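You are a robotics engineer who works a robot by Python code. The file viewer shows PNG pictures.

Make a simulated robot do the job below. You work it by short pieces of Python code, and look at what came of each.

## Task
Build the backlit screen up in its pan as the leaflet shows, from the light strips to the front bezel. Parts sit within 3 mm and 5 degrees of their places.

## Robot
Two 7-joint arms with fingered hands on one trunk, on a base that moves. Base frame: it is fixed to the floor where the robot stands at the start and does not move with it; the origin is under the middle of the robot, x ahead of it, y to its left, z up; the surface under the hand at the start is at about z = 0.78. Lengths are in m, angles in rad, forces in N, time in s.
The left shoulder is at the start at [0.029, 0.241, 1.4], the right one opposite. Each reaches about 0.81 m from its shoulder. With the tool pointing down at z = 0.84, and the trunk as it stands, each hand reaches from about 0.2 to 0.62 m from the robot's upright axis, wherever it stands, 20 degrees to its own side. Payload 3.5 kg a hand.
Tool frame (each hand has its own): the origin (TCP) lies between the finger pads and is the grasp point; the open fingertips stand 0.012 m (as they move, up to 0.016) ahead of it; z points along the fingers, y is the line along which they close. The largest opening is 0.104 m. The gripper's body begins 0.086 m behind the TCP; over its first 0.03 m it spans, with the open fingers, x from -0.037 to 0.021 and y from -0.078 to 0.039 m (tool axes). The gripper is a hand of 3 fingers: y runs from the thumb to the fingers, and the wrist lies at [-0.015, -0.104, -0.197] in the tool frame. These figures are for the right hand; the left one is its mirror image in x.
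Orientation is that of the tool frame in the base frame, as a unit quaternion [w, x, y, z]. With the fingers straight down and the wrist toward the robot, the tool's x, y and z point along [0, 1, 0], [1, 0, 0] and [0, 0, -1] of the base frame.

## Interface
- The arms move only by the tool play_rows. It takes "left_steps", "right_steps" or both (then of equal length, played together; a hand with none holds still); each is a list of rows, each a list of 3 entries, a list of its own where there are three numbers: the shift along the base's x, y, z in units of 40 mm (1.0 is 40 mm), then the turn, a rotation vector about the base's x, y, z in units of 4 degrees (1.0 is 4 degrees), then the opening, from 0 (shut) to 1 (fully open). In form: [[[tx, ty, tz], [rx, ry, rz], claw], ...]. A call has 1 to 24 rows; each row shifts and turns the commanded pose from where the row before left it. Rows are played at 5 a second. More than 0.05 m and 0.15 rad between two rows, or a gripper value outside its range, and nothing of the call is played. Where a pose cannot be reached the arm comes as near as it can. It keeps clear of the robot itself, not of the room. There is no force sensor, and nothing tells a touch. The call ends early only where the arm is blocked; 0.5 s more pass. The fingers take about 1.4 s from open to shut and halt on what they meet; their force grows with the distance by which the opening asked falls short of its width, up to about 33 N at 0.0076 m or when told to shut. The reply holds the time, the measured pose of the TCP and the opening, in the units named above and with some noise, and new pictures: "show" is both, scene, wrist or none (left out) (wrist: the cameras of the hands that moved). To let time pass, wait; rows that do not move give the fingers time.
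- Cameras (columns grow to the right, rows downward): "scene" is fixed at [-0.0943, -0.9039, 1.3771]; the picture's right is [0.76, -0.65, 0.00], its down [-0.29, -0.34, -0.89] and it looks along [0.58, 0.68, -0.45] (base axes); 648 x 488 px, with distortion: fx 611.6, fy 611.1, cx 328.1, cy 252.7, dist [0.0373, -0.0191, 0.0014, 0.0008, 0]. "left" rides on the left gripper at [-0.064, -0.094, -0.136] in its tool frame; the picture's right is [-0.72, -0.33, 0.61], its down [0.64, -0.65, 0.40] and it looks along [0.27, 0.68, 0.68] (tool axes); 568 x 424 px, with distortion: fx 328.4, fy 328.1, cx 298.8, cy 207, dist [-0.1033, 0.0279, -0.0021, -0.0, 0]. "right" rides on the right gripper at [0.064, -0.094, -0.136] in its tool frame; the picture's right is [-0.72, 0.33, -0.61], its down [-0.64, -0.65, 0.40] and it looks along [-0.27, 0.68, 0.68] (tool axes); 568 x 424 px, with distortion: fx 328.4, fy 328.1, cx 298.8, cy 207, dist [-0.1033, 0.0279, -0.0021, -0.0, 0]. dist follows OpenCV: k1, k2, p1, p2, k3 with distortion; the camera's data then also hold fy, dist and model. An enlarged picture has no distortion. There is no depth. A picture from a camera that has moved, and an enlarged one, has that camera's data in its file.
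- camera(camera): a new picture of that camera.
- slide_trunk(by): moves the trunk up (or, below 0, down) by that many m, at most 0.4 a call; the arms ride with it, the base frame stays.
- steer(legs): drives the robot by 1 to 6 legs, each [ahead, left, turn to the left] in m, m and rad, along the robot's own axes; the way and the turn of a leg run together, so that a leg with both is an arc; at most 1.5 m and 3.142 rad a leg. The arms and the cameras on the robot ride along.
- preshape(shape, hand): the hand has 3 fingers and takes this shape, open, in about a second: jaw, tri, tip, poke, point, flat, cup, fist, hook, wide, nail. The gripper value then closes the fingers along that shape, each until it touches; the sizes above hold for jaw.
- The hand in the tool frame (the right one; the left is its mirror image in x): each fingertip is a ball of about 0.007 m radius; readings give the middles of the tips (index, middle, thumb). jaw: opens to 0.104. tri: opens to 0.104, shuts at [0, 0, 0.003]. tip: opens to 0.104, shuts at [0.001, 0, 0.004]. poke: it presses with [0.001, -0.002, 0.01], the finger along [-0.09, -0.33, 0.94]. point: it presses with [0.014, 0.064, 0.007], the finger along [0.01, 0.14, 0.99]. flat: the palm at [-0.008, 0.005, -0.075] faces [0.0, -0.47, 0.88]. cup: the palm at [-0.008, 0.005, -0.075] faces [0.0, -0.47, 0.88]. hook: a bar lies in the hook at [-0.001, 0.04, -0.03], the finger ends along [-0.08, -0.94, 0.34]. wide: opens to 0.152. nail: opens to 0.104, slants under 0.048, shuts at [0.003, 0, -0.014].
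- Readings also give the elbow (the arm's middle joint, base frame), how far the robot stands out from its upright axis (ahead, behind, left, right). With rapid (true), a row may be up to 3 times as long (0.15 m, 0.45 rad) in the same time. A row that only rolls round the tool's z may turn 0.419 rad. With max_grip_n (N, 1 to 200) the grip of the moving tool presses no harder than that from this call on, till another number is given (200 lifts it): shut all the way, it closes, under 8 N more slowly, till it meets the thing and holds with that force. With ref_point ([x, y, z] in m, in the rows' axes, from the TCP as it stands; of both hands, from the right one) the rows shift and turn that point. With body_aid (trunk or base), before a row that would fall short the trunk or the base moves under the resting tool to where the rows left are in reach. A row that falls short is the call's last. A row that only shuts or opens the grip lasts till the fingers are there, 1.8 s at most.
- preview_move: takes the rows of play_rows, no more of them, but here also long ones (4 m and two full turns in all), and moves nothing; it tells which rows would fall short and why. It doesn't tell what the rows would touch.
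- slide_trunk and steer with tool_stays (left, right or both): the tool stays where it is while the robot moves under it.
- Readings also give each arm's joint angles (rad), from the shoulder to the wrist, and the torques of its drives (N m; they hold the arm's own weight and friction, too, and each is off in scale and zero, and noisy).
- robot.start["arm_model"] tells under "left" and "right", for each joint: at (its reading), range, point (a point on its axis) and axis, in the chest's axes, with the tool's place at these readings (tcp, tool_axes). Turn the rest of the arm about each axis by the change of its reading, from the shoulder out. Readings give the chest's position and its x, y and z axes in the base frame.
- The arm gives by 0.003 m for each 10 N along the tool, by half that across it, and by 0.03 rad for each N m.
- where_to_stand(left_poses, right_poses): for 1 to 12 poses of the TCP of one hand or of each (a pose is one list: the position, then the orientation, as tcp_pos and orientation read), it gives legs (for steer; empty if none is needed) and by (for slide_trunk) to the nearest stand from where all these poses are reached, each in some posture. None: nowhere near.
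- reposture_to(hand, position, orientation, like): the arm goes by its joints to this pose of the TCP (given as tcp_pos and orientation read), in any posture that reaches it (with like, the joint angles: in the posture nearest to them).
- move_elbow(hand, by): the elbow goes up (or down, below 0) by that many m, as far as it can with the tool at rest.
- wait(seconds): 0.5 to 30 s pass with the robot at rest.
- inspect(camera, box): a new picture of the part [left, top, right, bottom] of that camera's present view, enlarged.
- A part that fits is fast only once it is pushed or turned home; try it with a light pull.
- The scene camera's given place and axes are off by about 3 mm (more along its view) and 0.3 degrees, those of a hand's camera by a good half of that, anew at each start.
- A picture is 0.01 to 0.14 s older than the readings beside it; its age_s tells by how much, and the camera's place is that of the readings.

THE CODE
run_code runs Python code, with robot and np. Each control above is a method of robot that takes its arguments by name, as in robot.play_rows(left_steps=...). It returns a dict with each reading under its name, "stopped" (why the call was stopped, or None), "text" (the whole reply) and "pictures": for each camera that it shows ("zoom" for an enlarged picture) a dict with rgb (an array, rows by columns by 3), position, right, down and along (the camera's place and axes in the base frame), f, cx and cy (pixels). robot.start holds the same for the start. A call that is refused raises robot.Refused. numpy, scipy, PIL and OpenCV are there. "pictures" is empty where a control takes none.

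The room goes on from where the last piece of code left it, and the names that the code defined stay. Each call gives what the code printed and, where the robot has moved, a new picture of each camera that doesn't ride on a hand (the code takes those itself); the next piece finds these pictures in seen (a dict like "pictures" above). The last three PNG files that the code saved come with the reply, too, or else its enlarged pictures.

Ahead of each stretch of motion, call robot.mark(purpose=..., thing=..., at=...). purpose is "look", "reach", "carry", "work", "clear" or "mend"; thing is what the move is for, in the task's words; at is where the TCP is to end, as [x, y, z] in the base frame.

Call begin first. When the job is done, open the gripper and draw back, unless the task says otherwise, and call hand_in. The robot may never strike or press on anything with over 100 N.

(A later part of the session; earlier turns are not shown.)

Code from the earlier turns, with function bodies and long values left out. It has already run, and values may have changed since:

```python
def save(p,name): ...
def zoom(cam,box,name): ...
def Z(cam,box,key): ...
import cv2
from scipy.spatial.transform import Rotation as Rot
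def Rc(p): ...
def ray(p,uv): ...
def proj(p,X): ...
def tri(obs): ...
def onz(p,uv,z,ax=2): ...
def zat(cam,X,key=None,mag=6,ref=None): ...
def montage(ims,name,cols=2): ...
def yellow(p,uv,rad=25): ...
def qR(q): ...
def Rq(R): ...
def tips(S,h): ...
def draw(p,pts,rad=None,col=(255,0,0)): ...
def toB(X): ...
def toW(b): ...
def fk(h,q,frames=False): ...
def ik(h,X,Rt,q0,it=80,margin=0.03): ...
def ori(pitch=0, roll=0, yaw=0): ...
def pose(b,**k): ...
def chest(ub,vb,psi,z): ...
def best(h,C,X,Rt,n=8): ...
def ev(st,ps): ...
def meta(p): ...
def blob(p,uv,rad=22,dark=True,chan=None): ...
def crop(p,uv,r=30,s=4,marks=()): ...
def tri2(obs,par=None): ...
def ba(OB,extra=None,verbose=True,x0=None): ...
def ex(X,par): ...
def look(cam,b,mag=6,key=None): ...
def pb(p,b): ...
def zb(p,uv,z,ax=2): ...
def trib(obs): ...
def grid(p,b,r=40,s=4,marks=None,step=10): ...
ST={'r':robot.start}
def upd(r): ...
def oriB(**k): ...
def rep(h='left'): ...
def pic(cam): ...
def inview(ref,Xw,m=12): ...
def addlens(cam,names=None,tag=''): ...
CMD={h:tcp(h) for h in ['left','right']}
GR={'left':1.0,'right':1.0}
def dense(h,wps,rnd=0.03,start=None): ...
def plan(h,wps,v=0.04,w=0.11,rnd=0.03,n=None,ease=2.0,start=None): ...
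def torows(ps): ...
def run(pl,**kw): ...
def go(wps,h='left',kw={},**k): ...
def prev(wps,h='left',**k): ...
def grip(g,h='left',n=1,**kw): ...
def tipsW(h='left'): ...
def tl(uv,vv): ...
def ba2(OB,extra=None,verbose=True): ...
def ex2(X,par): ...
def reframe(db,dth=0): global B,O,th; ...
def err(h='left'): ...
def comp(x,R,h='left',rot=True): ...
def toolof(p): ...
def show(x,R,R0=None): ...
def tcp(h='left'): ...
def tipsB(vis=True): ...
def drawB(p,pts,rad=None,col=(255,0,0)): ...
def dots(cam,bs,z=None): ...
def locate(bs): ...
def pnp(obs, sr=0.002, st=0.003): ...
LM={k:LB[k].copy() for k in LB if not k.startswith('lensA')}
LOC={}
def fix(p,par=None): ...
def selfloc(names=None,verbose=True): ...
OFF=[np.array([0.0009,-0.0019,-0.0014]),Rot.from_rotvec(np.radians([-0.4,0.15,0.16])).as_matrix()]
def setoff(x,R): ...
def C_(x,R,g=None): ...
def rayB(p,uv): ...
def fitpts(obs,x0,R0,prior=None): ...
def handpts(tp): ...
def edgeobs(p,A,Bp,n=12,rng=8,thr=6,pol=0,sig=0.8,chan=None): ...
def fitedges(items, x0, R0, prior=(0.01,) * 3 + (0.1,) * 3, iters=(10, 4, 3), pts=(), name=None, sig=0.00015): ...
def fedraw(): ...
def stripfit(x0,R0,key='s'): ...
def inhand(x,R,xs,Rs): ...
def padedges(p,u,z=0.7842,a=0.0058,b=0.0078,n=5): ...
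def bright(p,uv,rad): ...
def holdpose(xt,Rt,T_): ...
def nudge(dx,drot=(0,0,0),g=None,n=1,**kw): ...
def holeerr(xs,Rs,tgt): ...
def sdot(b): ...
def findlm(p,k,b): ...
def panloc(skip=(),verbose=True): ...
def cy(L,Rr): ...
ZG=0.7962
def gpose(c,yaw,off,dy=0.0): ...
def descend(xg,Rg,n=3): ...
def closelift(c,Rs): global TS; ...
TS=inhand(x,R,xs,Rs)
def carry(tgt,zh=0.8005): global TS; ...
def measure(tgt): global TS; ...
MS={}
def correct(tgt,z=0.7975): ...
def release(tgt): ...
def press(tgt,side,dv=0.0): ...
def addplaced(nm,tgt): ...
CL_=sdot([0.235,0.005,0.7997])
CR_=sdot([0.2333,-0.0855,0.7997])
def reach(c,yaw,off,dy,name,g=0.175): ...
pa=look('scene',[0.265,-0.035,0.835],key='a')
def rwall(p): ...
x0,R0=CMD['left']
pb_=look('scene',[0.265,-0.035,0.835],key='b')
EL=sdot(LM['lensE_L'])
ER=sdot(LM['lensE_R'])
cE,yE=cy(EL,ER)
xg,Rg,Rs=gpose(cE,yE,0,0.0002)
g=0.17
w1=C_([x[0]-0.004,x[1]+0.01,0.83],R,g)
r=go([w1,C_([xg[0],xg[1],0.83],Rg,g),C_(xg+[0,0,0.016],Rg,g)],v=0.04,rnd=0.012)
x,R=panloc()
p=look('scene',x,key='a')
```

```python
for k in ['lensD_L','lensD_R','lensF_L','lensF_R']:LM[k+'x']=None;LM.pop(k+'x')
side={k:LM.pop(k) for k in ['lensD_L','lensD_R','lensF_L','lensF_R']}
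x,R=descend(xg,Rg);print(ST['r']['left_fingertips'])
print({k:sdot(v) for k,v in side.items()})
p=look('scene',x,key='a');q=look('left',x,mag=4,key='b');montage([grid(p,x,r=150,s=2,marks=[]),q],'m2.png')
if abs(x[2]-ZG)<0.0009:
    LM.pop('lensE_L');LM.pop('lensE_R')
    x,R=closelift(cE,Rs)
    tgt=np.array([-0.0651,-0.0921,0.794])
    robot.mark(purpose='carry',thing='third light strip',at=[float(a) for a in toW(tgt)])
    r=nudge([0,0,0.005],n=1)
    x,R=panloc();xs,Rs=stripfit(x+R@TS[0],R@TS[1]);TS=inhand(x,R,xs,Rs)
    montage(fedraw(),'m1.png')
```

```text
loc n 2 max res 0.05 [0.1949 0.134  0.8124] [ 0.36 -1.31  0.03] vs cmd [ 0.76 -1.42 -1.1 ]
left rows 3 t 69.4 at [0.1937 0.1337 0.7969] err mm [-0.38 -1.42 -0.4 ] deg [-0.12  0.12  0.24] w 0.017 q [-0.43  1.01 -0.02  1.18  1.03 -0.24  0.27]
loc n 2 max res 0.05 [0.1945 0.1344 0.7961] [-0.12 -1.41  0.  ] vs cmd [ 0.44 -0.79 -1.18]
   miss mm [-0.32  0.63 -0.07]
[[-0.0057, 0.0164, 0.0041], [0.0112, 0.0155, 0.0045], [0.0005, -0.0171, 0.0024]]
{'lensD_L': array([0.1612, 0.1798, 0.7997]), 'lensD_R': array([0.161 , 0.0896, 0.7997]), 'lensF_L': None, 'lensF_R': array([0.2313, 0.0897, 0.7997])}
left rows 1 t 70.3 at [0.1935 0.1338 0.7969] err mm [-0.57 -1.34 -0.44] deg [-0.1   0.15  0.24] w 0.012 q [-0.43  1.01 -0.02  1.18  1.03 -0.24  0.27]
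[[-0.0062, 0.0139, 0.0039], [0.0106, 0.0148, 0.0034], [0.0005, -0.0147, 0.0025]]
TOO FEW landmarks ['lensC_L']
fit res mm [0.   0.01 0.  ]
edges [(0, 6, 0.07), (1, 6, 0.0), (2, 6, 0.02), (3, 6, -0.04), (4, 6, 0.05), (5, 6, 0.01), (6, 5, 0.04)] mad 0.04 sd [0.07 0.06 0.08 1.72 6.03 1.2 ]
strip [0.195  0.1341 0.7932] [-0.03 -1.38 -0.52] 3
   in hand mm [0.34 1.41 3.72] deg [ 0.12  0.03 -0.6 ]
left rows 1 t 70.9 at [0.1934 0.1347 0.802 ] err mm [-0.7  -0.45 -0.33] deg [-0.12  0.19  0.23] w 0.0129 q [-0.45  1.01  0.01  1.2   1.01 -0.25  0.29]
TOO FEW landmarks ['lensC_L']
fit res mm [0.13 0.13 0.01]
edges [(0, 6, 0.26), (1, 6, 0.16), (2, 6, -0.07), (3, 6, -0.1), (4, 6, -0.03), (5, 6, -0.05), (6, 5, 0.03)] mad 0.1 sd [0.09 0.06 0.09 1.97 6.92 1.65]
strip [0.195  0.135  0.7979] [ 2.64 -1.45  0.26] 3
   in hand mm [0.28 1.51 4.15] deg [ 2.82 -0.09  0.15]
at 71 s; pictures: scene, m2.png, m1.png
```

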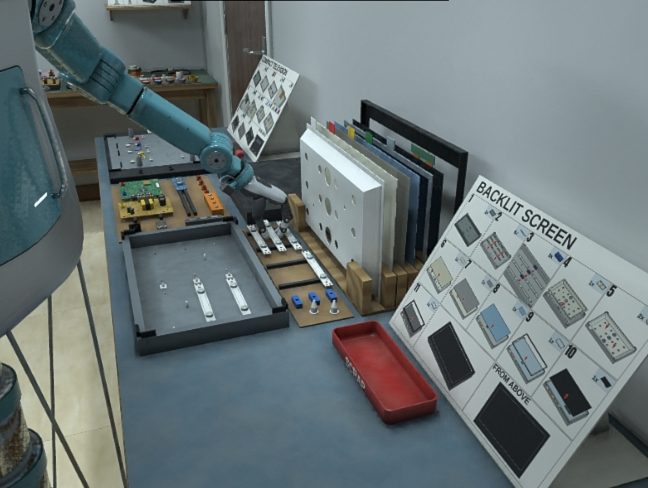

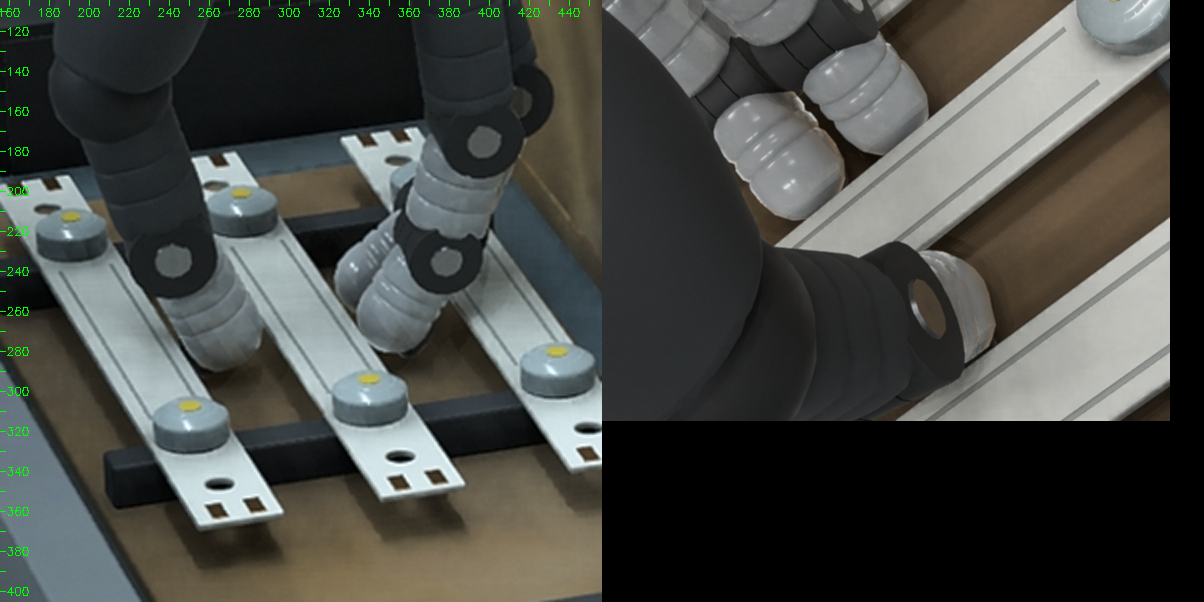

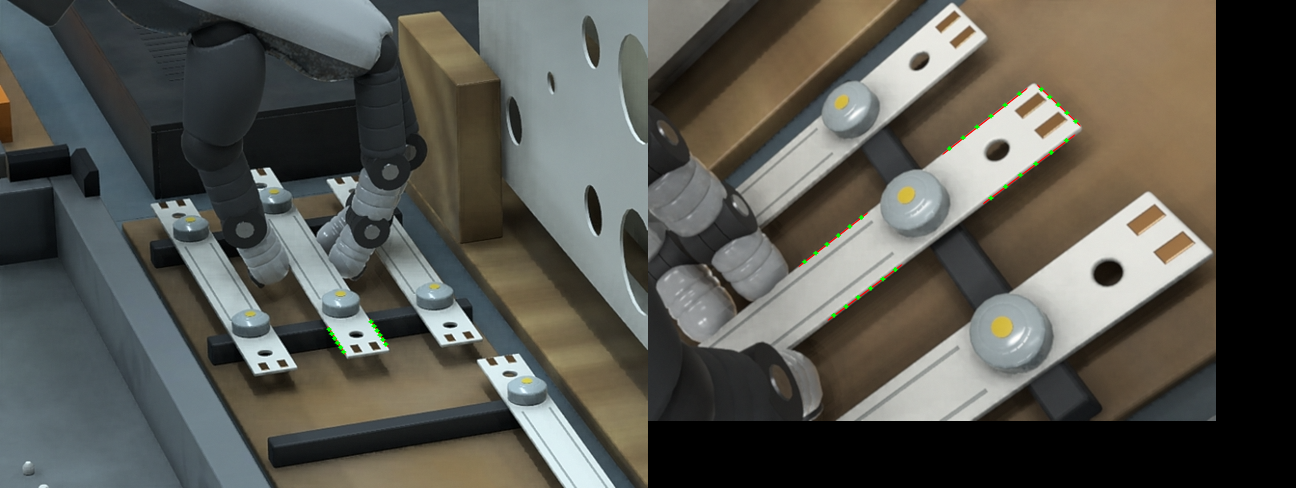

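```python
for k in ['lensD_L','lensD_R','lensF_R']:LM[k]=sdot(side[k])
x,R=panloc();xs,Rs=stripfit(xs,Rs);TS=inhand(x,R,xs,Rs)
OFFP=np.array([0.0008,-0.0012,-0.0018])
xh,Rh=holdpose(tgt,np.eye(3),TS);xh[2]=0.803;setoff(x,R)
prev([C_([x[0],x[1],0.838],R),C_([xh[0],xh[1],0.838],Rh),C_(xh,Rh)],v=0.03,rnd=0.018)
xs,Rs=carry(tgt,0.803)
montage(fedraw(),'m1.png')
```

```text
loc n 4 max res 0.26 [0.1934 0.1346 0.8014] [ 0.08 -1.38  0.17] vs cmd [-0.75 -0.51 -0.87]
fit res mm [0.11 0.11 0.  ]
edges [(0, 6, 0.05), (1, 6, -0.06), (2, 6, 0.05), (3, 6, -0.01), (4, 6, 0.1), (5, 6, 0.04), (6, 5, -0.01)] mad 0.05 sd [0.09 0.06 0.11 2.43 6.75 1.54]
strip [0.195  0.1349 0.7975] [ 3.08 -1.39  0.51] 3
   in hand mm [0.29 1.5  4.01] deg [ 3.01 -0.02  0.3 ]
16 every row is in reach
left fingertips at the last pose, as now bent (base frame): [[0.324, 0.001, 0.8], [0.331, 0.017, 0.799], [0.3, 0.017, 0.8]]
left rows 16 t 74.5 at [-0.0672 -0.0908  0.8043] err mm [ 0.22  0.15 -0.52] deg [-0.2  -0.06  0.28] w 0.013 q [-0.93  0.12  0.12  2.12 -0.23 -0.57  0.75]
loc n 5 max res 0.29 [-0.0684 -0.0912  0.8037] [-3.35 -0.25 -0.4 ] vs cmd [-1.03 -0.26 -1.06]
fit res mm [0.05 0.05 0.  ]
edges [(0, 6, 0.0), (1, 6, 0.04), (2, 6, -0.09), (3, 6, 0.01), (4, 6, -0.02), (5, 6, -0.03), (6, 5, 0.07)] mad 0.04 sd [0.06 0.06 0.07 1.41 6.16 0.94]
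strip [-0.0671 -0.0913  0.7997] [-0.27  2.18  0.05] 3
   in hand mm [0.2  1.3  4.01] deg [3.08 2.43 0.51]
   hole err mm [-1.96  0.83  6.03]
   hole err mm [-2.07  0.82  5.42]
at 75 s; pictures: scene, m1.png
```

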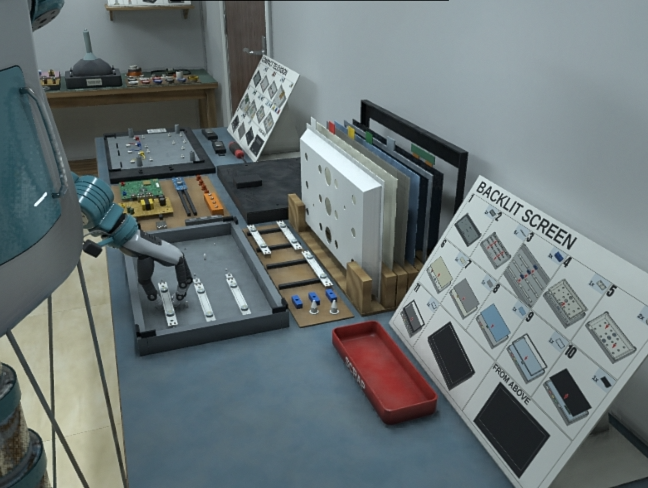

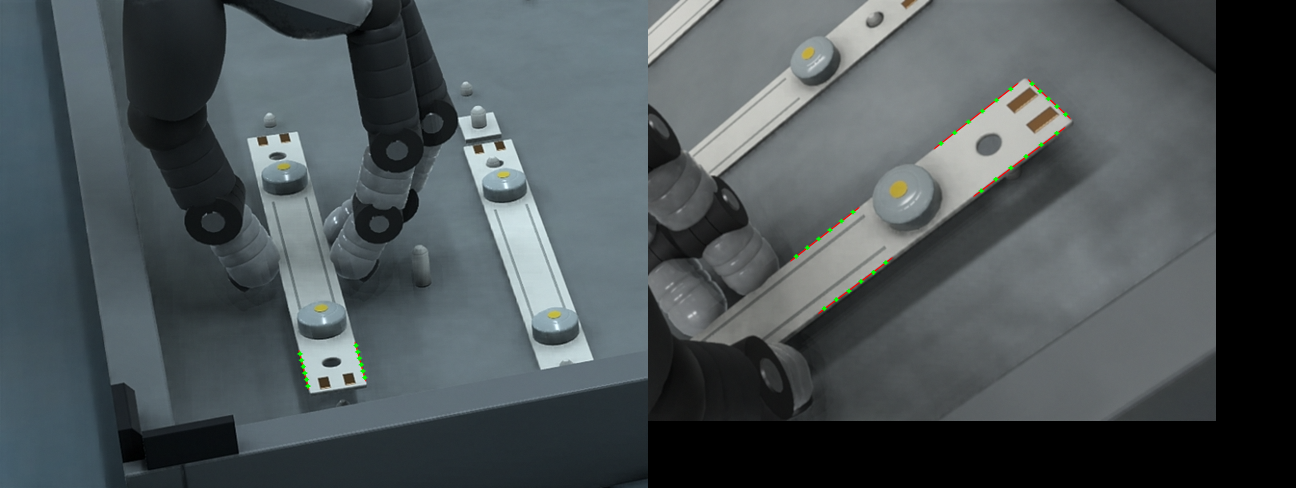

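```python
xs,Rs=correct(tgt,0.798)
montage(fedraw(),'m1.png')
```

```text
left rows 3 t 75.4 at [-0.0658 -0.0923  0.7983] err mm [-0.42 -0.46 -0.78] deg [-0.48 -0.    0.29] w 0.013 q [-0.92  0.18  0.08  2.1  -0.3  -0.59  0.86]
loc n 5 max res 0.26 [-0.0662 -0.0918  0.7978] [-3.37 -0.19 -0.39] vs cmd [-0.85 -0.01 -1.26]
fit res mm [0.05 0.05 0.  ]
edges [(0, 6, 0.01), (1, 6, 0.07), (2, 6, -0.05), (3, 6, 0.01), (4, 6, -0.08), (5, 6, -0.05), (6, 5, 0.08)] mad 0.05 sd [0.07 0.07 0.08 1.58 6.18 1.03]
strip [-0.0649 -0.0919  0.7938] [-0.34  2.46  0.06] 3
   in hand mm [0.2  1.3  4.04] deg [3.02 2.65 0.52]
   hole err mm [0.25 0.23 0.15]
   hole err mm [ 0.11  0.23 -0.63]
at 75 s; pictures: scene, m1.png
```

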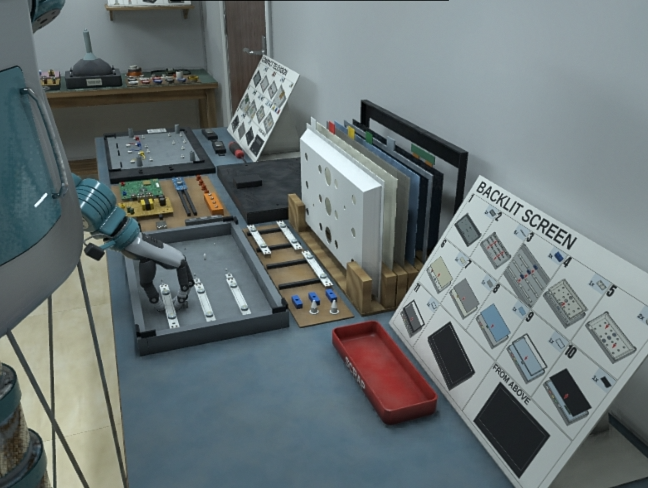

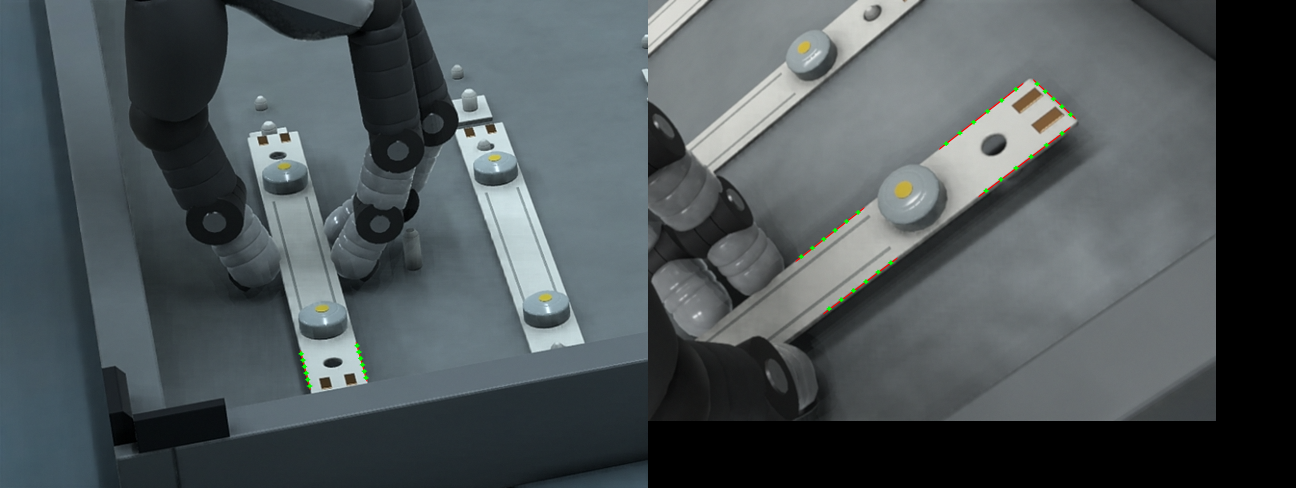

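```python
xs,Rs=release(tgt);print(ST['r']['left_fingertips'])
```

```text
left rows 1 t 76.5 at [-0.0656 -0.0922  0.7985] err mm [-0.25 -0.38 -0.51] deg [-0.45 -0.03  0.28] w 0.0167 q [-0.92  0.18  0.08  2.1  -0.3  -0.59  0.86]
loc n 5 max res 0.3 [-0.0661 -0.0917  0.798 ] [-3.34 -0.21 -0.39] vs cmd [-0.68  0.07 -1.08]
fit res mm [0.04 0.04 0.  ]
edges [(0, 2, 0.01), (1, 2, 0.16), (2, 6, -0.07), (3, 6, 0.03), (4, 6, -0.1), (5, 6, -0.04), (6, 5, 0.1)] mad 0.06 sd [0.07 0.07 0.09 1.76 6.98 1.2 ]
strip [-0.0655 -0.0921  0.7843] [-0.03  0.64  0.26] 3
   hole err mm [-0.08  0.01  0.09]
   hole err mm [-0.67  0.01  0.03]
[[-0.0059, 0.0169, 0.0041], [0.0115, 0.0156, 0.004], [0.0, -0.0176, 0.0028]]
at 77 s; pictures: scene, m1.png
```

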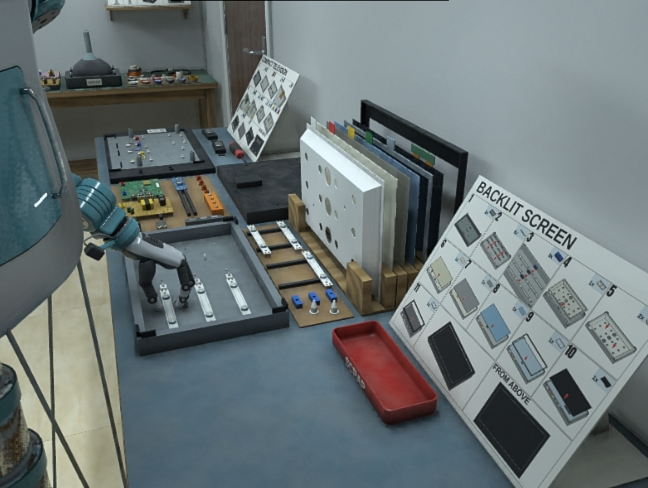

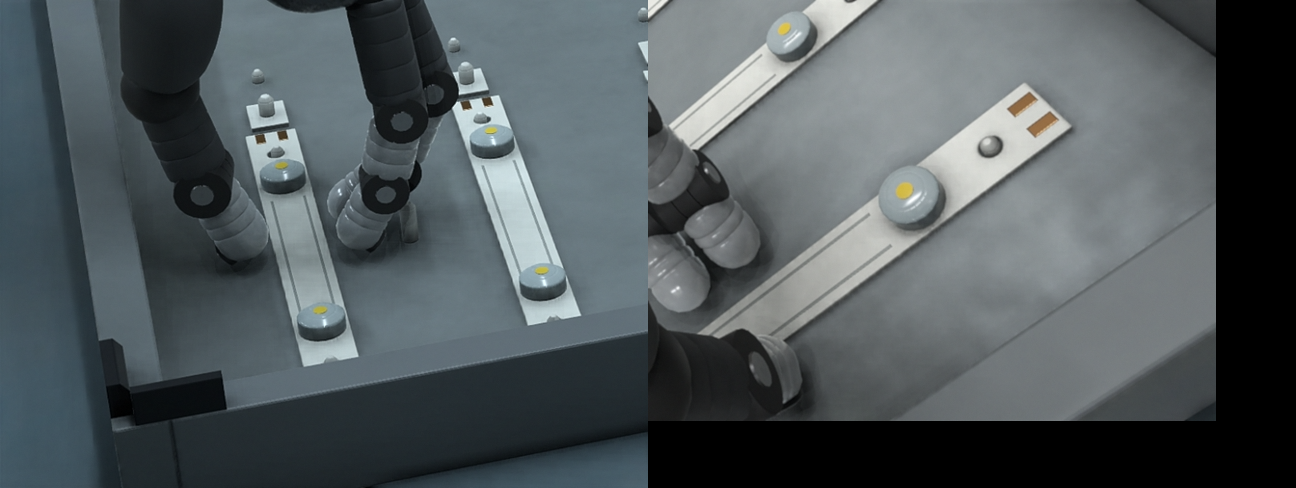

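```python
addplaced('nearR',tgt)
x,R=LOC['x'],LOC['R'];setoff(x,R);Rp_=oriB(pitch=6);xp=np.array([tgt[0]+0.0175,tgt[1]+0.025,0.7975])
robot.mark(purpose='work',thing='third light strip',at=[float(a) for a in toW(xp)])
r=go([C_([x[0]+0.001,x[1]+0.012,0.813],R),C_([xp[0],xp[1],0.813],Rp_),C_(xp,Rp_)],v=0.016,rnd=0.006,ease=1)
x,R=panloc()
robot.mark(purpose='reach',thing='outer light strips',at=[float(a) for a in toW([0.185,-0.026,0.84])])
r=go([C_([x[0],x[1],0.86],Rp_),C_([0.15,-0.026,0.85],oriB())],rnd=0.03)
r=upd(robot.preshape(shape='point',hand='left'));GR['left']=1.0;print(r['left_fingertips'],r['left_grip_width'])
x,R=panloc();t=x+np.array(r['left_fingertips'])@R.T;print(t)
p=look('scene',x+[0.01,0,0.03],key='a',mag=5);montage([drawB(p,t,0.007),drawB(pic('left'),t,0.007)],'m1.png')
```

```text
nearR_L [-0.0657 -0.047   0.7909]
nearR_R [-0.0653 -0.1369  0.7909]
left rows 5 t 78.0 at [-0.0469 -0.0671  0.7988] err mm [0.06 0.1  0.22] deg [-0.23  0.02  0.25] w 0.0171 q [-0.92  0.2   0.09  2.05 -0.5  -0.52  1.03]
loc n 8 max res 0.34 [-0.0467 -0.0678  0.799 ] [ 0.17 -6.07 -0.23] vs cmd [ 0.18 -0.63  0.43]
left rows 9 t 80.3 at [ 0.1527 -0.026   0.852 ] err mm [2.05 0.03 0.87] deg [ 0.03 -0.05  0.1 ] w 0.0178 q [-0.51  0.82  0.11  1.88  0.26 -0.84  0.9 ]
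[[-0.0137, 0.064, -0.0006], [0.0097, -0.0081, -0.0517], [-0.0184, 0.0326, -0.0278]] 0.0
loc n 5 max res 0.25 [ 0.1509 -0.0276  0.8516] [ 0.26 -0.19 -0.13] vs cmd [ 0.27 -1.55  0.48]
[[ 0.2149 -0.0415  0.8523]
 [ 0.1427 -0.0181  0.9033]
 [ 0.1834 -0.0462  0.8794]]
at 82 s; pictures: scene, m1.png
```

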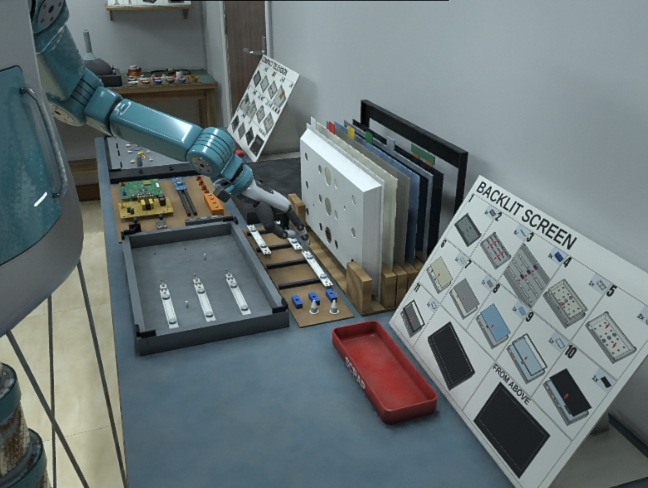

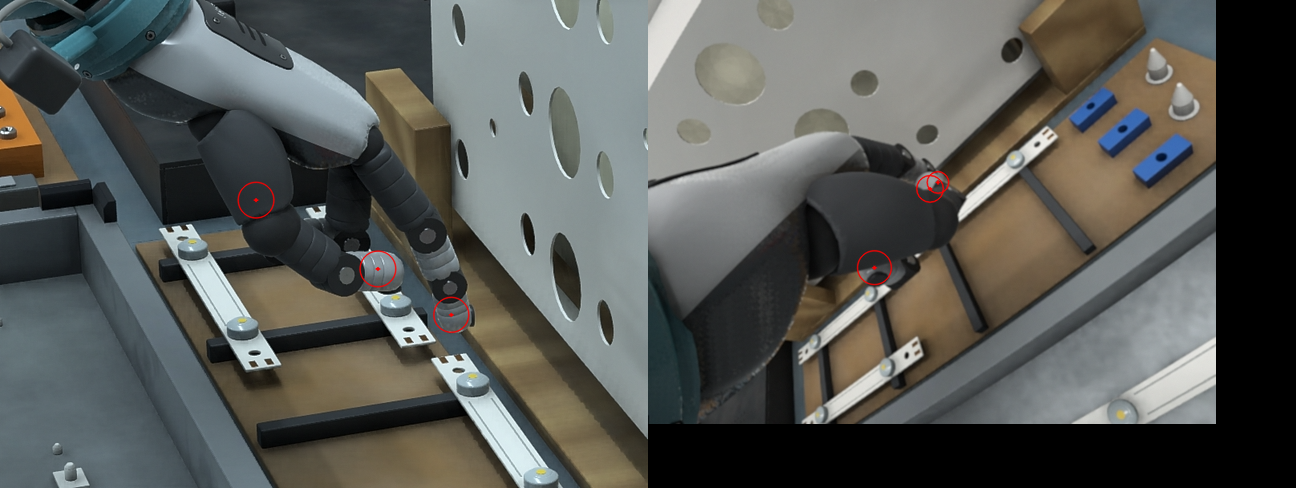

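```python
IP=np.array([-0.0137,0.064,-0.0006]);R0_=oriB()
def ipose(b):return np.array(b)-R0_@IP
setoff(x,R);cC,yC=cy(sdot(LM['lensC_L']),sdot(LM['lensC_R']));print(cC,yC)
LM.pop('lensC_L');LM.pop('lensC_R')
robot.mark(purpose='work',thing='fourth light strip',at=[float(a) for a in toW(ipose([0.218,cC[1],0.7945]))])
r=go([C_(ipose([0.2555,cC[1],0.83]),R0_),C_(ipose([0.2555,cC[1],0.7945]),R0_)],v=0.025,rnd=0.012)
x,R=panloc();print(x+R@IP)
p=look('scene',[0.245,-0.04,0.80],key='a');save(p,'m2.png')
if abs((x+R@IP)[2]-0.7945)<0.0015:
    r=go([C_(ipose([0.218,cC[1],0.7945]),R0_)],v=0.012)
    x,R=panloc();print(x+R@IP,sdot([0.203,0.004,0.7997]),sdot([0.203,-0.086,0.7997]))
    montage([look('scene',[0.21,-0.04,0.80]),pic('left')],'m1.png')
```

```text
[ 0.2378 -0.0413] -1.152526124755341
left rows 6 t 83.5 at [ 0.1936 -0.027   0.7946] err mm [ 2.33 -1.02  1.2 ] deg [-0.3  -0.31  0.14] w 0.0 q [-0.25  0.76 -0.06  1.53  0.28 -0.68  0.8 ]
loc n 3 max res 0.02 [ 0.1924 -0.0279  0.7932] [-0.12 -0.06 -0.01] vs cmd [ 1.16 -1.92 -0.21]
[ 0.2564 -0.0416  0.7939]
left rows 6 t 85.0 at [ 0.1538 -0.0272  0.7934] err mm [ 0.05 -1.17 -0.03] deg [-0.2  -0.22  0.14] w 0.0 q [-0.39  0.73 -0.    1.65  0.19 -0.69  0.87]
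loc n 4 max res 0.1 [ 0.1538 -0.0275  0.7924] [-0.11 -0.04 -0.01] vs cmd [ 0.02 -1.52 -1.04]
[ 0.2178 -0.0412  0.7931] None [ 0.2059 -0.0864  0.7997]
at 85 s; pictures: scene, m2.png, m1.png
```

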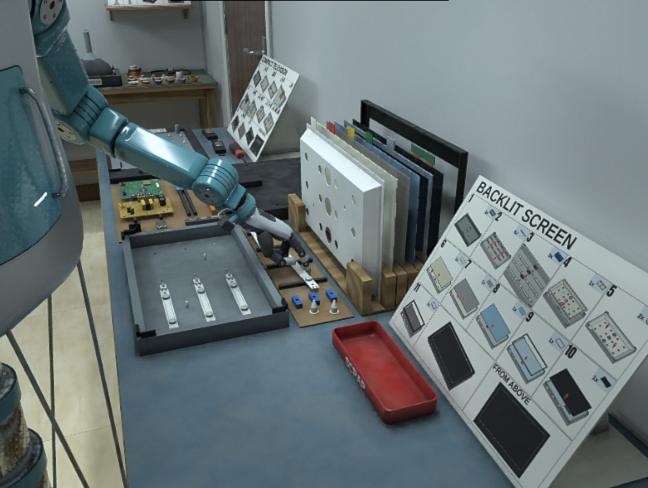

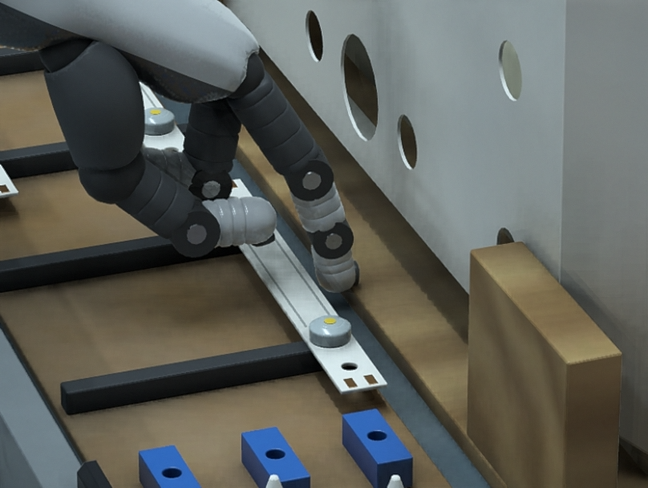

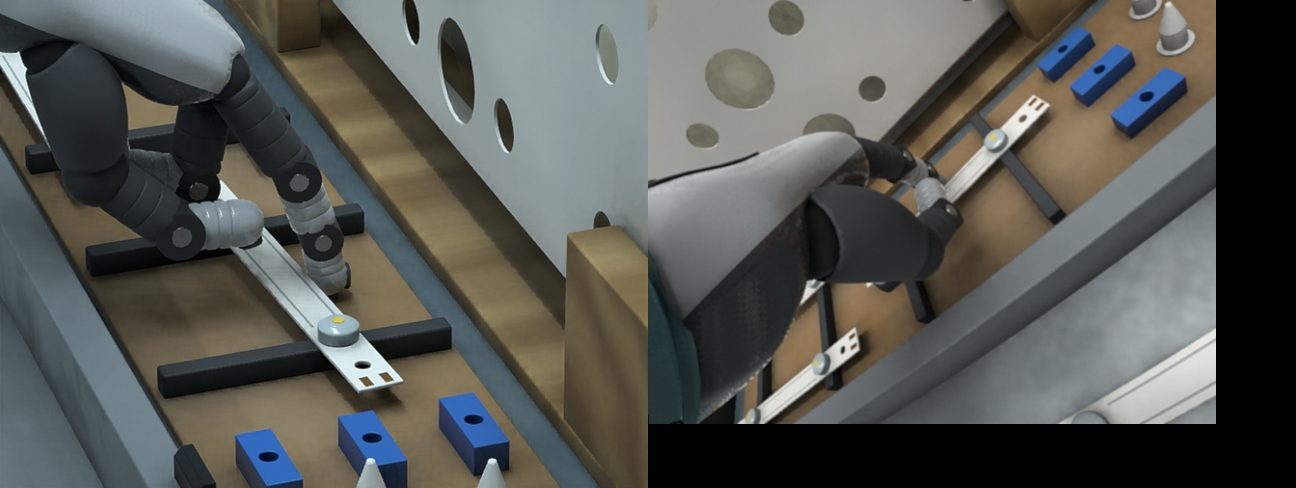

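```python
setoff(x,R);FR=sdot(LM['lensF_R']);FL=sdot([0.233,0.18,0.7997]);print(FR,FL)
cF,yF=cy(FL,FR) if FL is not None else (np.array([0.2325,0.1347]),0);print(cF,yF)
LM.pop('lensF_R');ub=cF[0]+0.0172
robot.mark(purpose='work',thing='fifth light strip',at=[float(a) for a in toW(ipose([0.2155,cF[1],0.7945]))])
r=go([C_(ipose([0.222,cC[1],0.822]),R0_),C_(ipose([ub,cF[1]-0.001,0.822]),R0_),C_(ipose([ub,cF[1]-0.001,0.794]),R0_)],v=0.035,rnd=0.012)
x,R=panloc();print(x+R@IP)
p=look('scene',[0.24,0.135,0.80],key='a');save(p,'m2.png')
if abs((x+R@IP)[2]-0.794)<0.002:
    r=go([C_(ipose([0.2155,cF[1]-0.001,0.794]),R0_)],v=0.012)
    x,R=panloc();print(x+R@IP,sdot([0.2,0.18,0.7997]),sdot([0.2,0.09,0.7997]))
    montage([look('scene',[0.21,0.135,0.80]),pic('left')],'m1.png')
```

```text
None None
[0.2325 0.1347] 0
left rows 9 t 87.3 at [0.1867 0.1491 0.7933] err mm [ 1.05  0.18 -1.14] deg [-0.48 -0.21  0.13] w 0.0 q [-0.34  1.19 -0.41  1.12  0.98 -0.06  0.61]
loc n 2 max res 0.03 [0.1872 0.1483 0.7937] [-0.14  0.07 -0.09] vs cmd [ 1.51 -0.66 -0.73]
[0.2512 0.1345 0.7943]
left rows 5 t 88.8 at [0.1516 0.1488 0.7937] err mm [ 0.09 -0.11 -0.78] deg [-0.25  0.28  0.2 ] w 0.0 q [-0.62  1.09 -0.04  1.26  0.8  -0.14  0.63]
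loc n 2 max res 0.01 [0.1514 0.1486 0.7937] [0.09 0.57 0.01] vs cmd [-0.07 -0.3  -0.71]
[0.2154 0.1349 0.7937] None [0.2005 0.0899 0.7997]
at 89 s; pictures: scene, m2.png, m1.png
```

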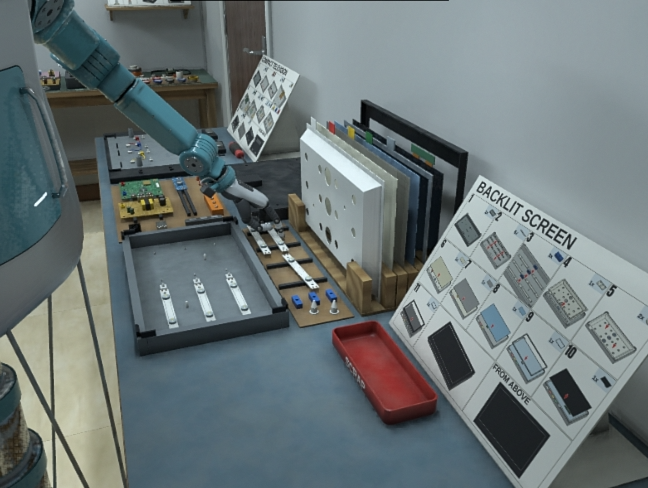

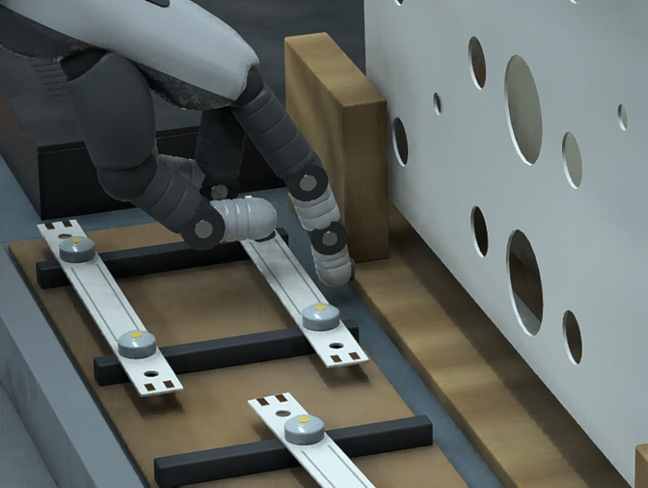

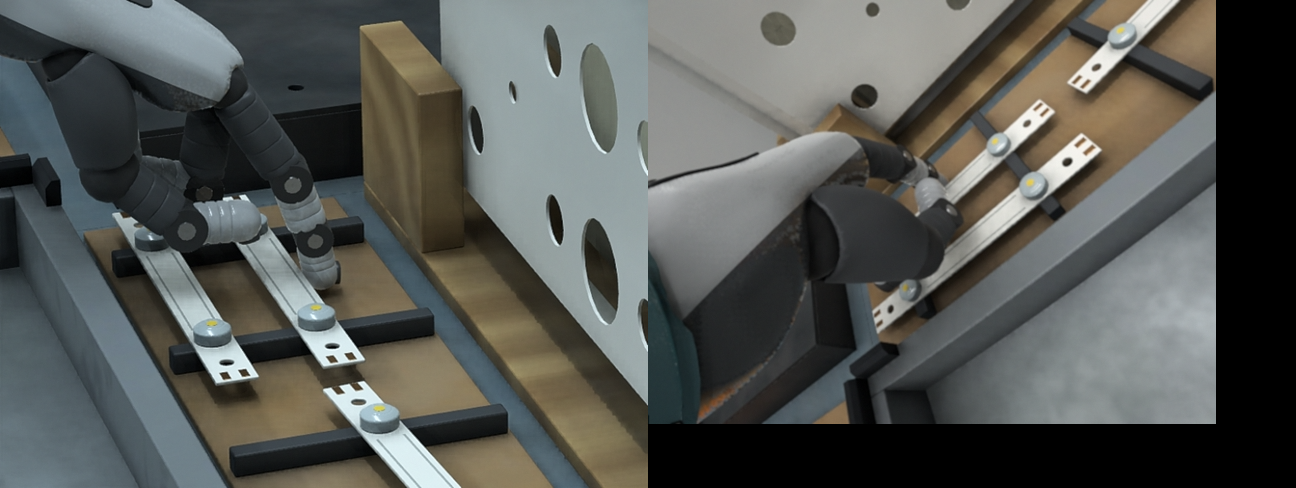

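```python
setoff(x,R)
robot.mark(purpose='reach',thing='fourth light strip',at=[float(a) for a in toW([0.2,0.122,ZG])])
r=go([C_([x[0]+0.004,x[1],0.82],R0_),C_([0.178,0.122,0.845],oriB(pitch=1.5))],rnd=0.01)
r=upd(robot.preshape(shape='jaw',hand='left'));GR['left']=1.0
def both(b):
    d=dots('left',[b])[0];s_=sdot(b)
    return s_,(None if d is None else zb(d[0],d[1],b[2]))
LM['lensC_L']=sdot([0.2,0.0035,0.7997]);LM['lensC_R']=sdot([0.2059,-0.0864,0.7997]);print(LM['lensC_L'],LM['lensC_R'])
x,R=panloc();print(both([0.2,0.18,0.7997]),both([0.2005,0.09,0.7997]))
montage([look('scene',[0.21,0.135,0.80]),pic('left')],'m1.png')
```

```text
left rows 4 t 90.0 at [0.1782 0.1225 0.8465] err mm [0.18 0.19 0.8 ] deg [-0.15  0.16  0.16] w 0.0 q [-0.74  1.08  0.22  1.47  0.71 -0.32  0.69]
[0.1982 0.0032 0.7997] [ 0.2056 -0.0863  0.7997]
loc n 3 max res 0.44 [0.1801 0.1225 0.8441] [-0.11 -1.73 -0.29] vs cmd [ 2.01  0.21 -1.65]
(array([0.1996, 0.18  , 0.7997]), None) (array([0.2003, 0.0901, 0.7997]), array([0.2004, 0.0896, 0.7997]))
at 91 s; pictures: scene, m1.png
```

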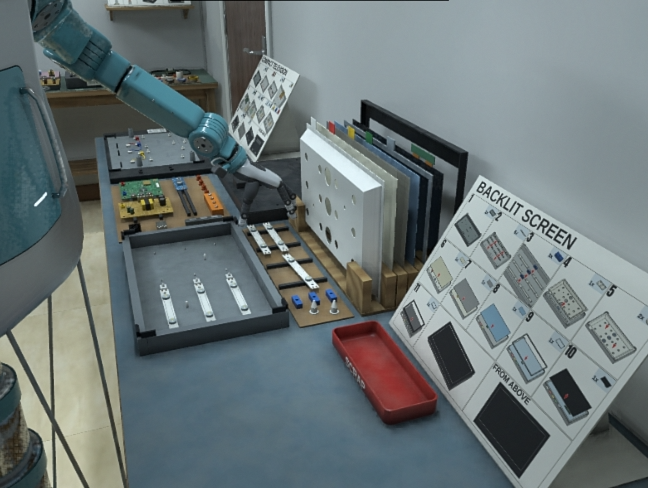

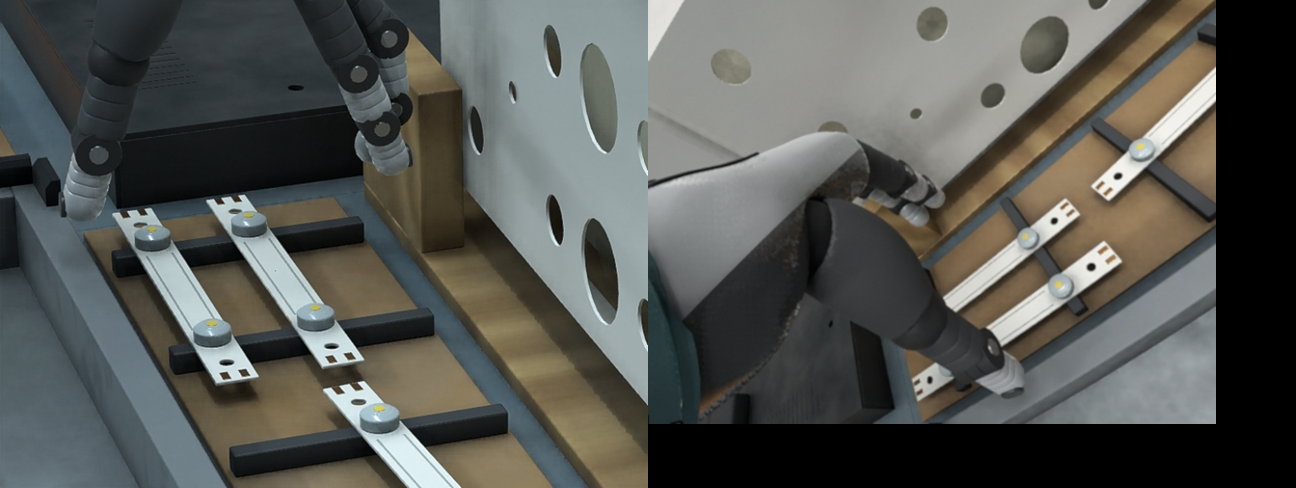

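```python
FL=sdot([0.2,0.18,0.7997]);FR=sdot([0.2005,0.09,0.7997]);cF,yF=cy(FL,FR);LM['lensF_R']=FR;LM['lensD_L']=sdot(LM['lensD_L']);LM['lensD_R']=sdot(LM['lensD_R']);print(LM['lensD_L'],LM['lensD_R'])
xg,Rg,Rs=gpose(cF,yF,-0.013,0.0);OFF[0]=np.array([0.0007,-0.0008,-0.001]);OFF[1]=Rot.from_rotvec(np.radians([-0.1,0.1,0.15])).as_matrix()
x0,R0=CMD['left'];a=C_(xg+[-0.004,0,0.036],Rg);b=C_(xg+[0,0,0.016],Rg)
ps=[(x0+(a[0]-x0)*t,a[1] if t>0 else R0,1+(0.175-1)*t) for t in np.linspace(0,1,7)]+[((a[0]+b[0])/2+[0.001,0,0],b[1],0.175),(b[0],b[1],0.175)]
r=run({'left':ps});print(r['left_fingertips'])
x,R=descend(xg,Rg);print(ST['r']['left_fingertips'])
p=look('scene',x,key='a');q=look('left',x,mag=4,key='b');montage([grid(p,x,r=150,s=2,marks=[]),q],'m2.png')
```

```text
[0.1611 0.1798 0.7997] [0.1611 0.0898 0.7997]
left rows 8 t 93.1 at [0.1991 0.1204 0.8123] err mm [ 0.1  -1.44 -0.88] deg [-0.06 -0.    0.14] w 0.0204 q [-0.46  1.07 -0.04  1.27  0.77 -0.26  0.61]
[[-0.006, 0.0159, 0.0039], [0.0105, 0.016, 0.0041], [0.0001, -0.0195, 0.0034]]
loc n 4 max res 0.1 [0.2003 0.1206 0.8121] [-0.06 -1.63  0.42] vs cmd [ 1.29 -1.28 -1.08]
left rows 3 t 94.2 at [0.1986 0.1221 0.798 ] err mm [ 0.2 -0.2  0.7] deg [-0.17 -0.19  0.2 ] w 0.0183 q [-0.39  1.05 -0.12  1.2   0.8  -0.22  0.58]
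loc n 4 max res 0.08 [0.1995 0.1216 0.7966] [-0.06 -1.67  0.46] vs cmd [ 1.12 -0.71 -0.71]
   miss mm [-0.18  0.57  0.37]
[[-0.006, 0.0159, 0.0039], [0.0105, 0.016, 0.0041], [-0.0013, -0.0183, 0.0033]]
at 94 s; pictures: scene, m2.png
```

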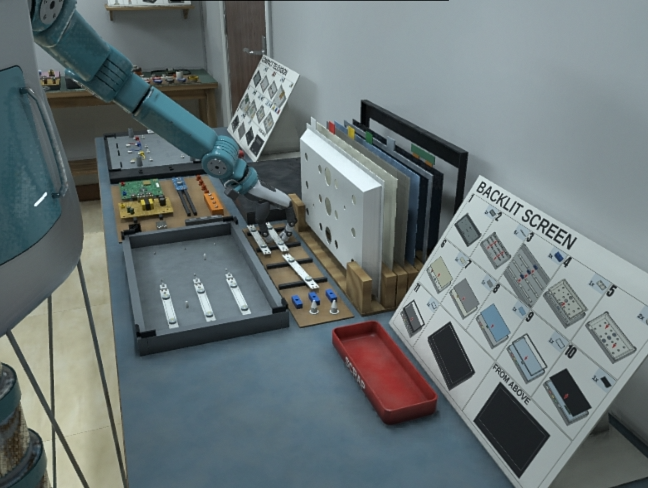

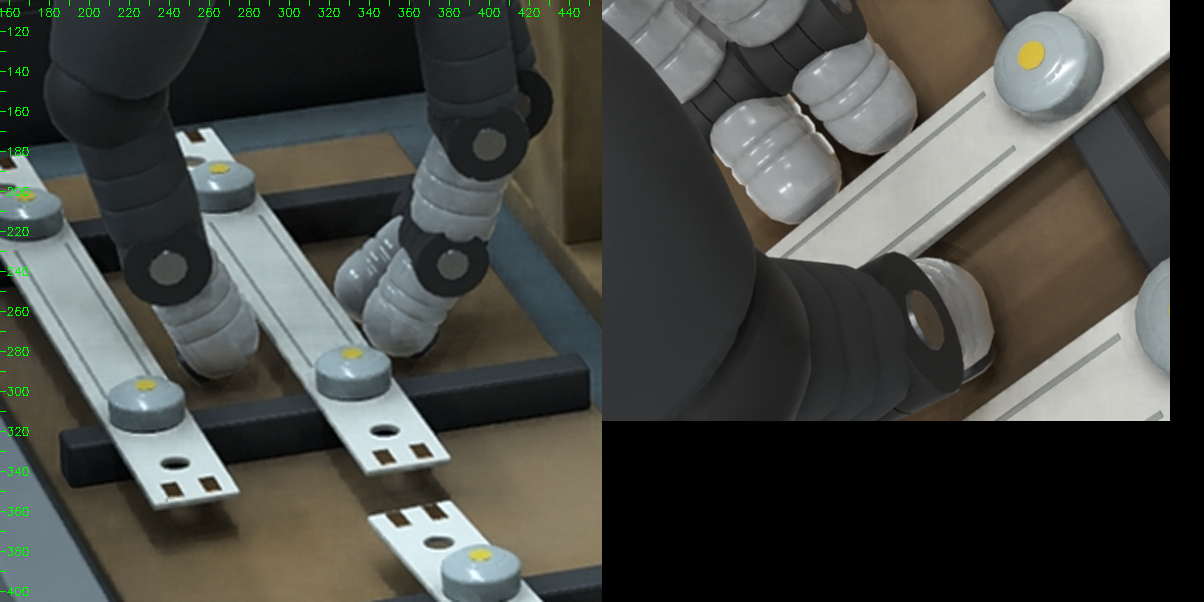

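```python
LM.pop('lensF_R')
x,R=closelift(cF,Rs)
tgt=np.array([0.0649,0.0919,0.794])
robot.mark(purpose='carry',thing='fourth light strip',at=[float(a) for a in toW(tgt)])
r=nudge([0,0,0.005],n=1)
x,R=panloc();xs,Rs=stripfit(x+R@TS[0],R@TS[1]);TS=inhand(x,R,xs,Rs)
rv=np.degrees(Rot.from_matrix(Rs).as_rotvec())
if abs(rv[0])<5 and abs(rv[1])<8:
    OFFP=np.array([0.0003,-0.001,-0.001]);xs,Rs=carry(tgt,0.803)
montage(fedraw(),'m1.png')
```

```text
left rows 1 t 95.0 at [0.1981 0.1219 0.7978] err mm [-0.26 -0.41  0.49] deg [-0.16 -0.18  0.17] w 0.0136 q [-0.39  1.05 -0.12  1.2   0.79 -0.22  0.58]
[[-0.0061, 0.0129, 0.004], [0.011, 0.0119, 0.0031], [0.0002, -0.0163, 0.0027]]
loc n 3 max res 0.07 [0.1991 0.1214 0.7964] [-0.02 -1.64  0.42] vs cmd [ 0.71 -0.99 -0.89]
fit res mm [0.05 0.06 0.01]
edges [(0, 6, 0.25), (1, 6, 0.03), (2, 6, -0.05), (3, 6, -0.13), (4, 6, 0.12), (5, 6, 0.06), (6, 5, 0.03)] mad 0.1 sd [0.07 0.06 0.08 1.7  6.66 1.32]
strip [0.1983 0.1351 0.793 ] [-0.12 -1.96  2.93] 3
   in hand mm [13.74 -0.76  3.35] deg [-0.06 -0.31  2.51]
left rows 1 t 95.7 at [0.1997 0.1204 0.8006] err mm [ 1.26 -1.98 -1.69] deg [-0.16 -0.19  0.08] w 0.0137 q [-0.41  1.05 -0.09  1.23  0.78 -0.24  0.59]
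loc n 3 max res 0.07 [0.2    0.1209 0.8018] [-0.03 -1.66  0.39] vs cmd [ 1.59 -1.44 -0.52]
fit res mm [0.06 0.07 0.01]
edges [(0, 6, 0.29), (1, 6, 0.08), (2, 6, -0.13), (3, 6, -0.22), (4, 6, 0.2), (5, 6, 0.08), (6, 5, 0.02)] mad 0.15 sd [0.1  0.06 0.1  1.95 7.86 1.78]
strip [0.1996 0.1347 0.7975] [-2.89 -2.16  3.06] 3
   in hand mm [13.76 -0.39  4.25] deg [-2.82 -0.49  2.71]
left rows 9 t 97.9 at [0.064  0.0767 0.804 ] err mm [-0.4  -2.29 -0.03] deg [-0.34 -0.16  0.26] w 0.0137 q [-0.86  0.7   0.31  1.75  0.3  -0.46  0.7 ]
loc n 3 max res 0.17 [0.0636 0.0775 0.8039] [ 2.67  0.66 -2.46] vs cmd [-0.71 -1.45 -0.13]
fit res mm [0.07 0.07 0.  ]
edges [(0, 6, 0.09), (1, 6, 0.06), (2, 6, 0.01), (3, 6, -0.09), (4, 5, 0.09), (5, 6, -0.04), (6, 5, 0.06)] mad 0.08 sd [0.08 0.06 0.1  2.17 7.37 1.23]
strip [0.0632 0.0913 0.8003] [-0.38  0.29  0.77] 3
   in hand mm [13.63 -0.98  4.18] deg [-3.06 -0.36  3.23]
   hole err mm [-0.81 -0.55  6.76]
   hole err mm [-2.56 -0.57  5.9 ]
at 98 s; pictures: scene, m1.png
```

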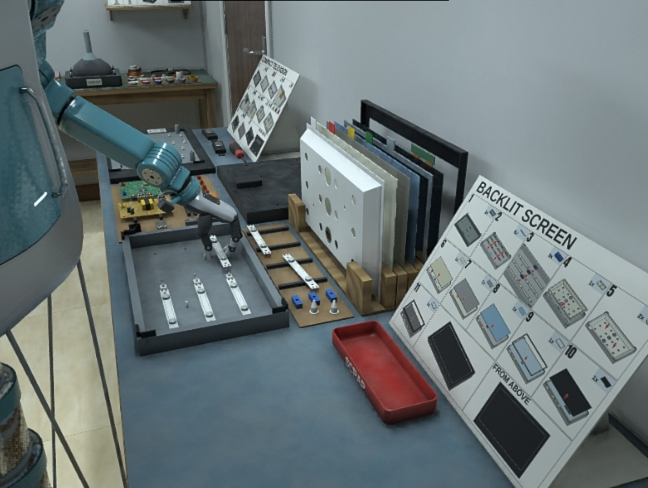

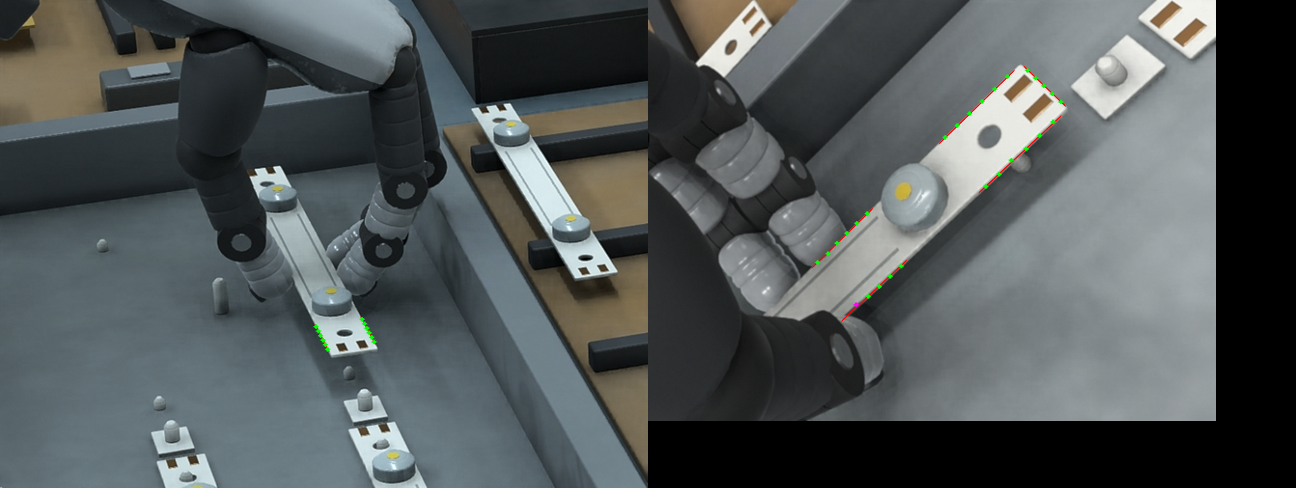

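```python
xs,Rs=correct(tgt,0.798)
def worst(tgt):return max(np.linalg.norm((MS['xs']+MS['Rs']@[0,e*0.065,0]-tgt-[0,e*0.065,0])[:2]) for e in(-1,1))
print(worst(tgt))
if worst(tgt)<0.0008: xs,Rs=release(tgt)
else: montage(fedraw(),'m1.png')
```

```text
left rows 3 t 98.7 at [0.0659 0.0794 0.7971] err mm [ 0.01 -0.08 -1.01] deg [-0.18 -0.24  0.37] w 0.0137 q [-0.84  0.7   0.29  1.72  0.29 -0.44  0.69]
loc n 3 max res 0.15 [0.0662 0.0789 0.7979] [ 3.22  0.57 -3.25] vs cmd [ 0.39 -0.56 -0.26]
fit res mm [0.11 0.11 0.  ]
edges [(0, 6, 0.08), (1, 6, 0.08), (2, 6, -0.01), (3, 6, -0.06), (4, 5, 0.02), (5, 6, -0.07), (6, 5, 0.04)] mad 0.07 sd [0.08 0.06 0.1  1.94 6.93 1.18]
strip [0.066  0.0928 0.7945] [0.12 0.33 0.03] 3
   in hand mm [13.63 -1.03  4.15] deg [-3.11 -0.25  3.28]
   hole err mm [1.1  0.89 0.37]
   hole err mm [1.03 0.89 0.64]
0.001418117596477587
at 99 s; pictures: scene, m1.png
```

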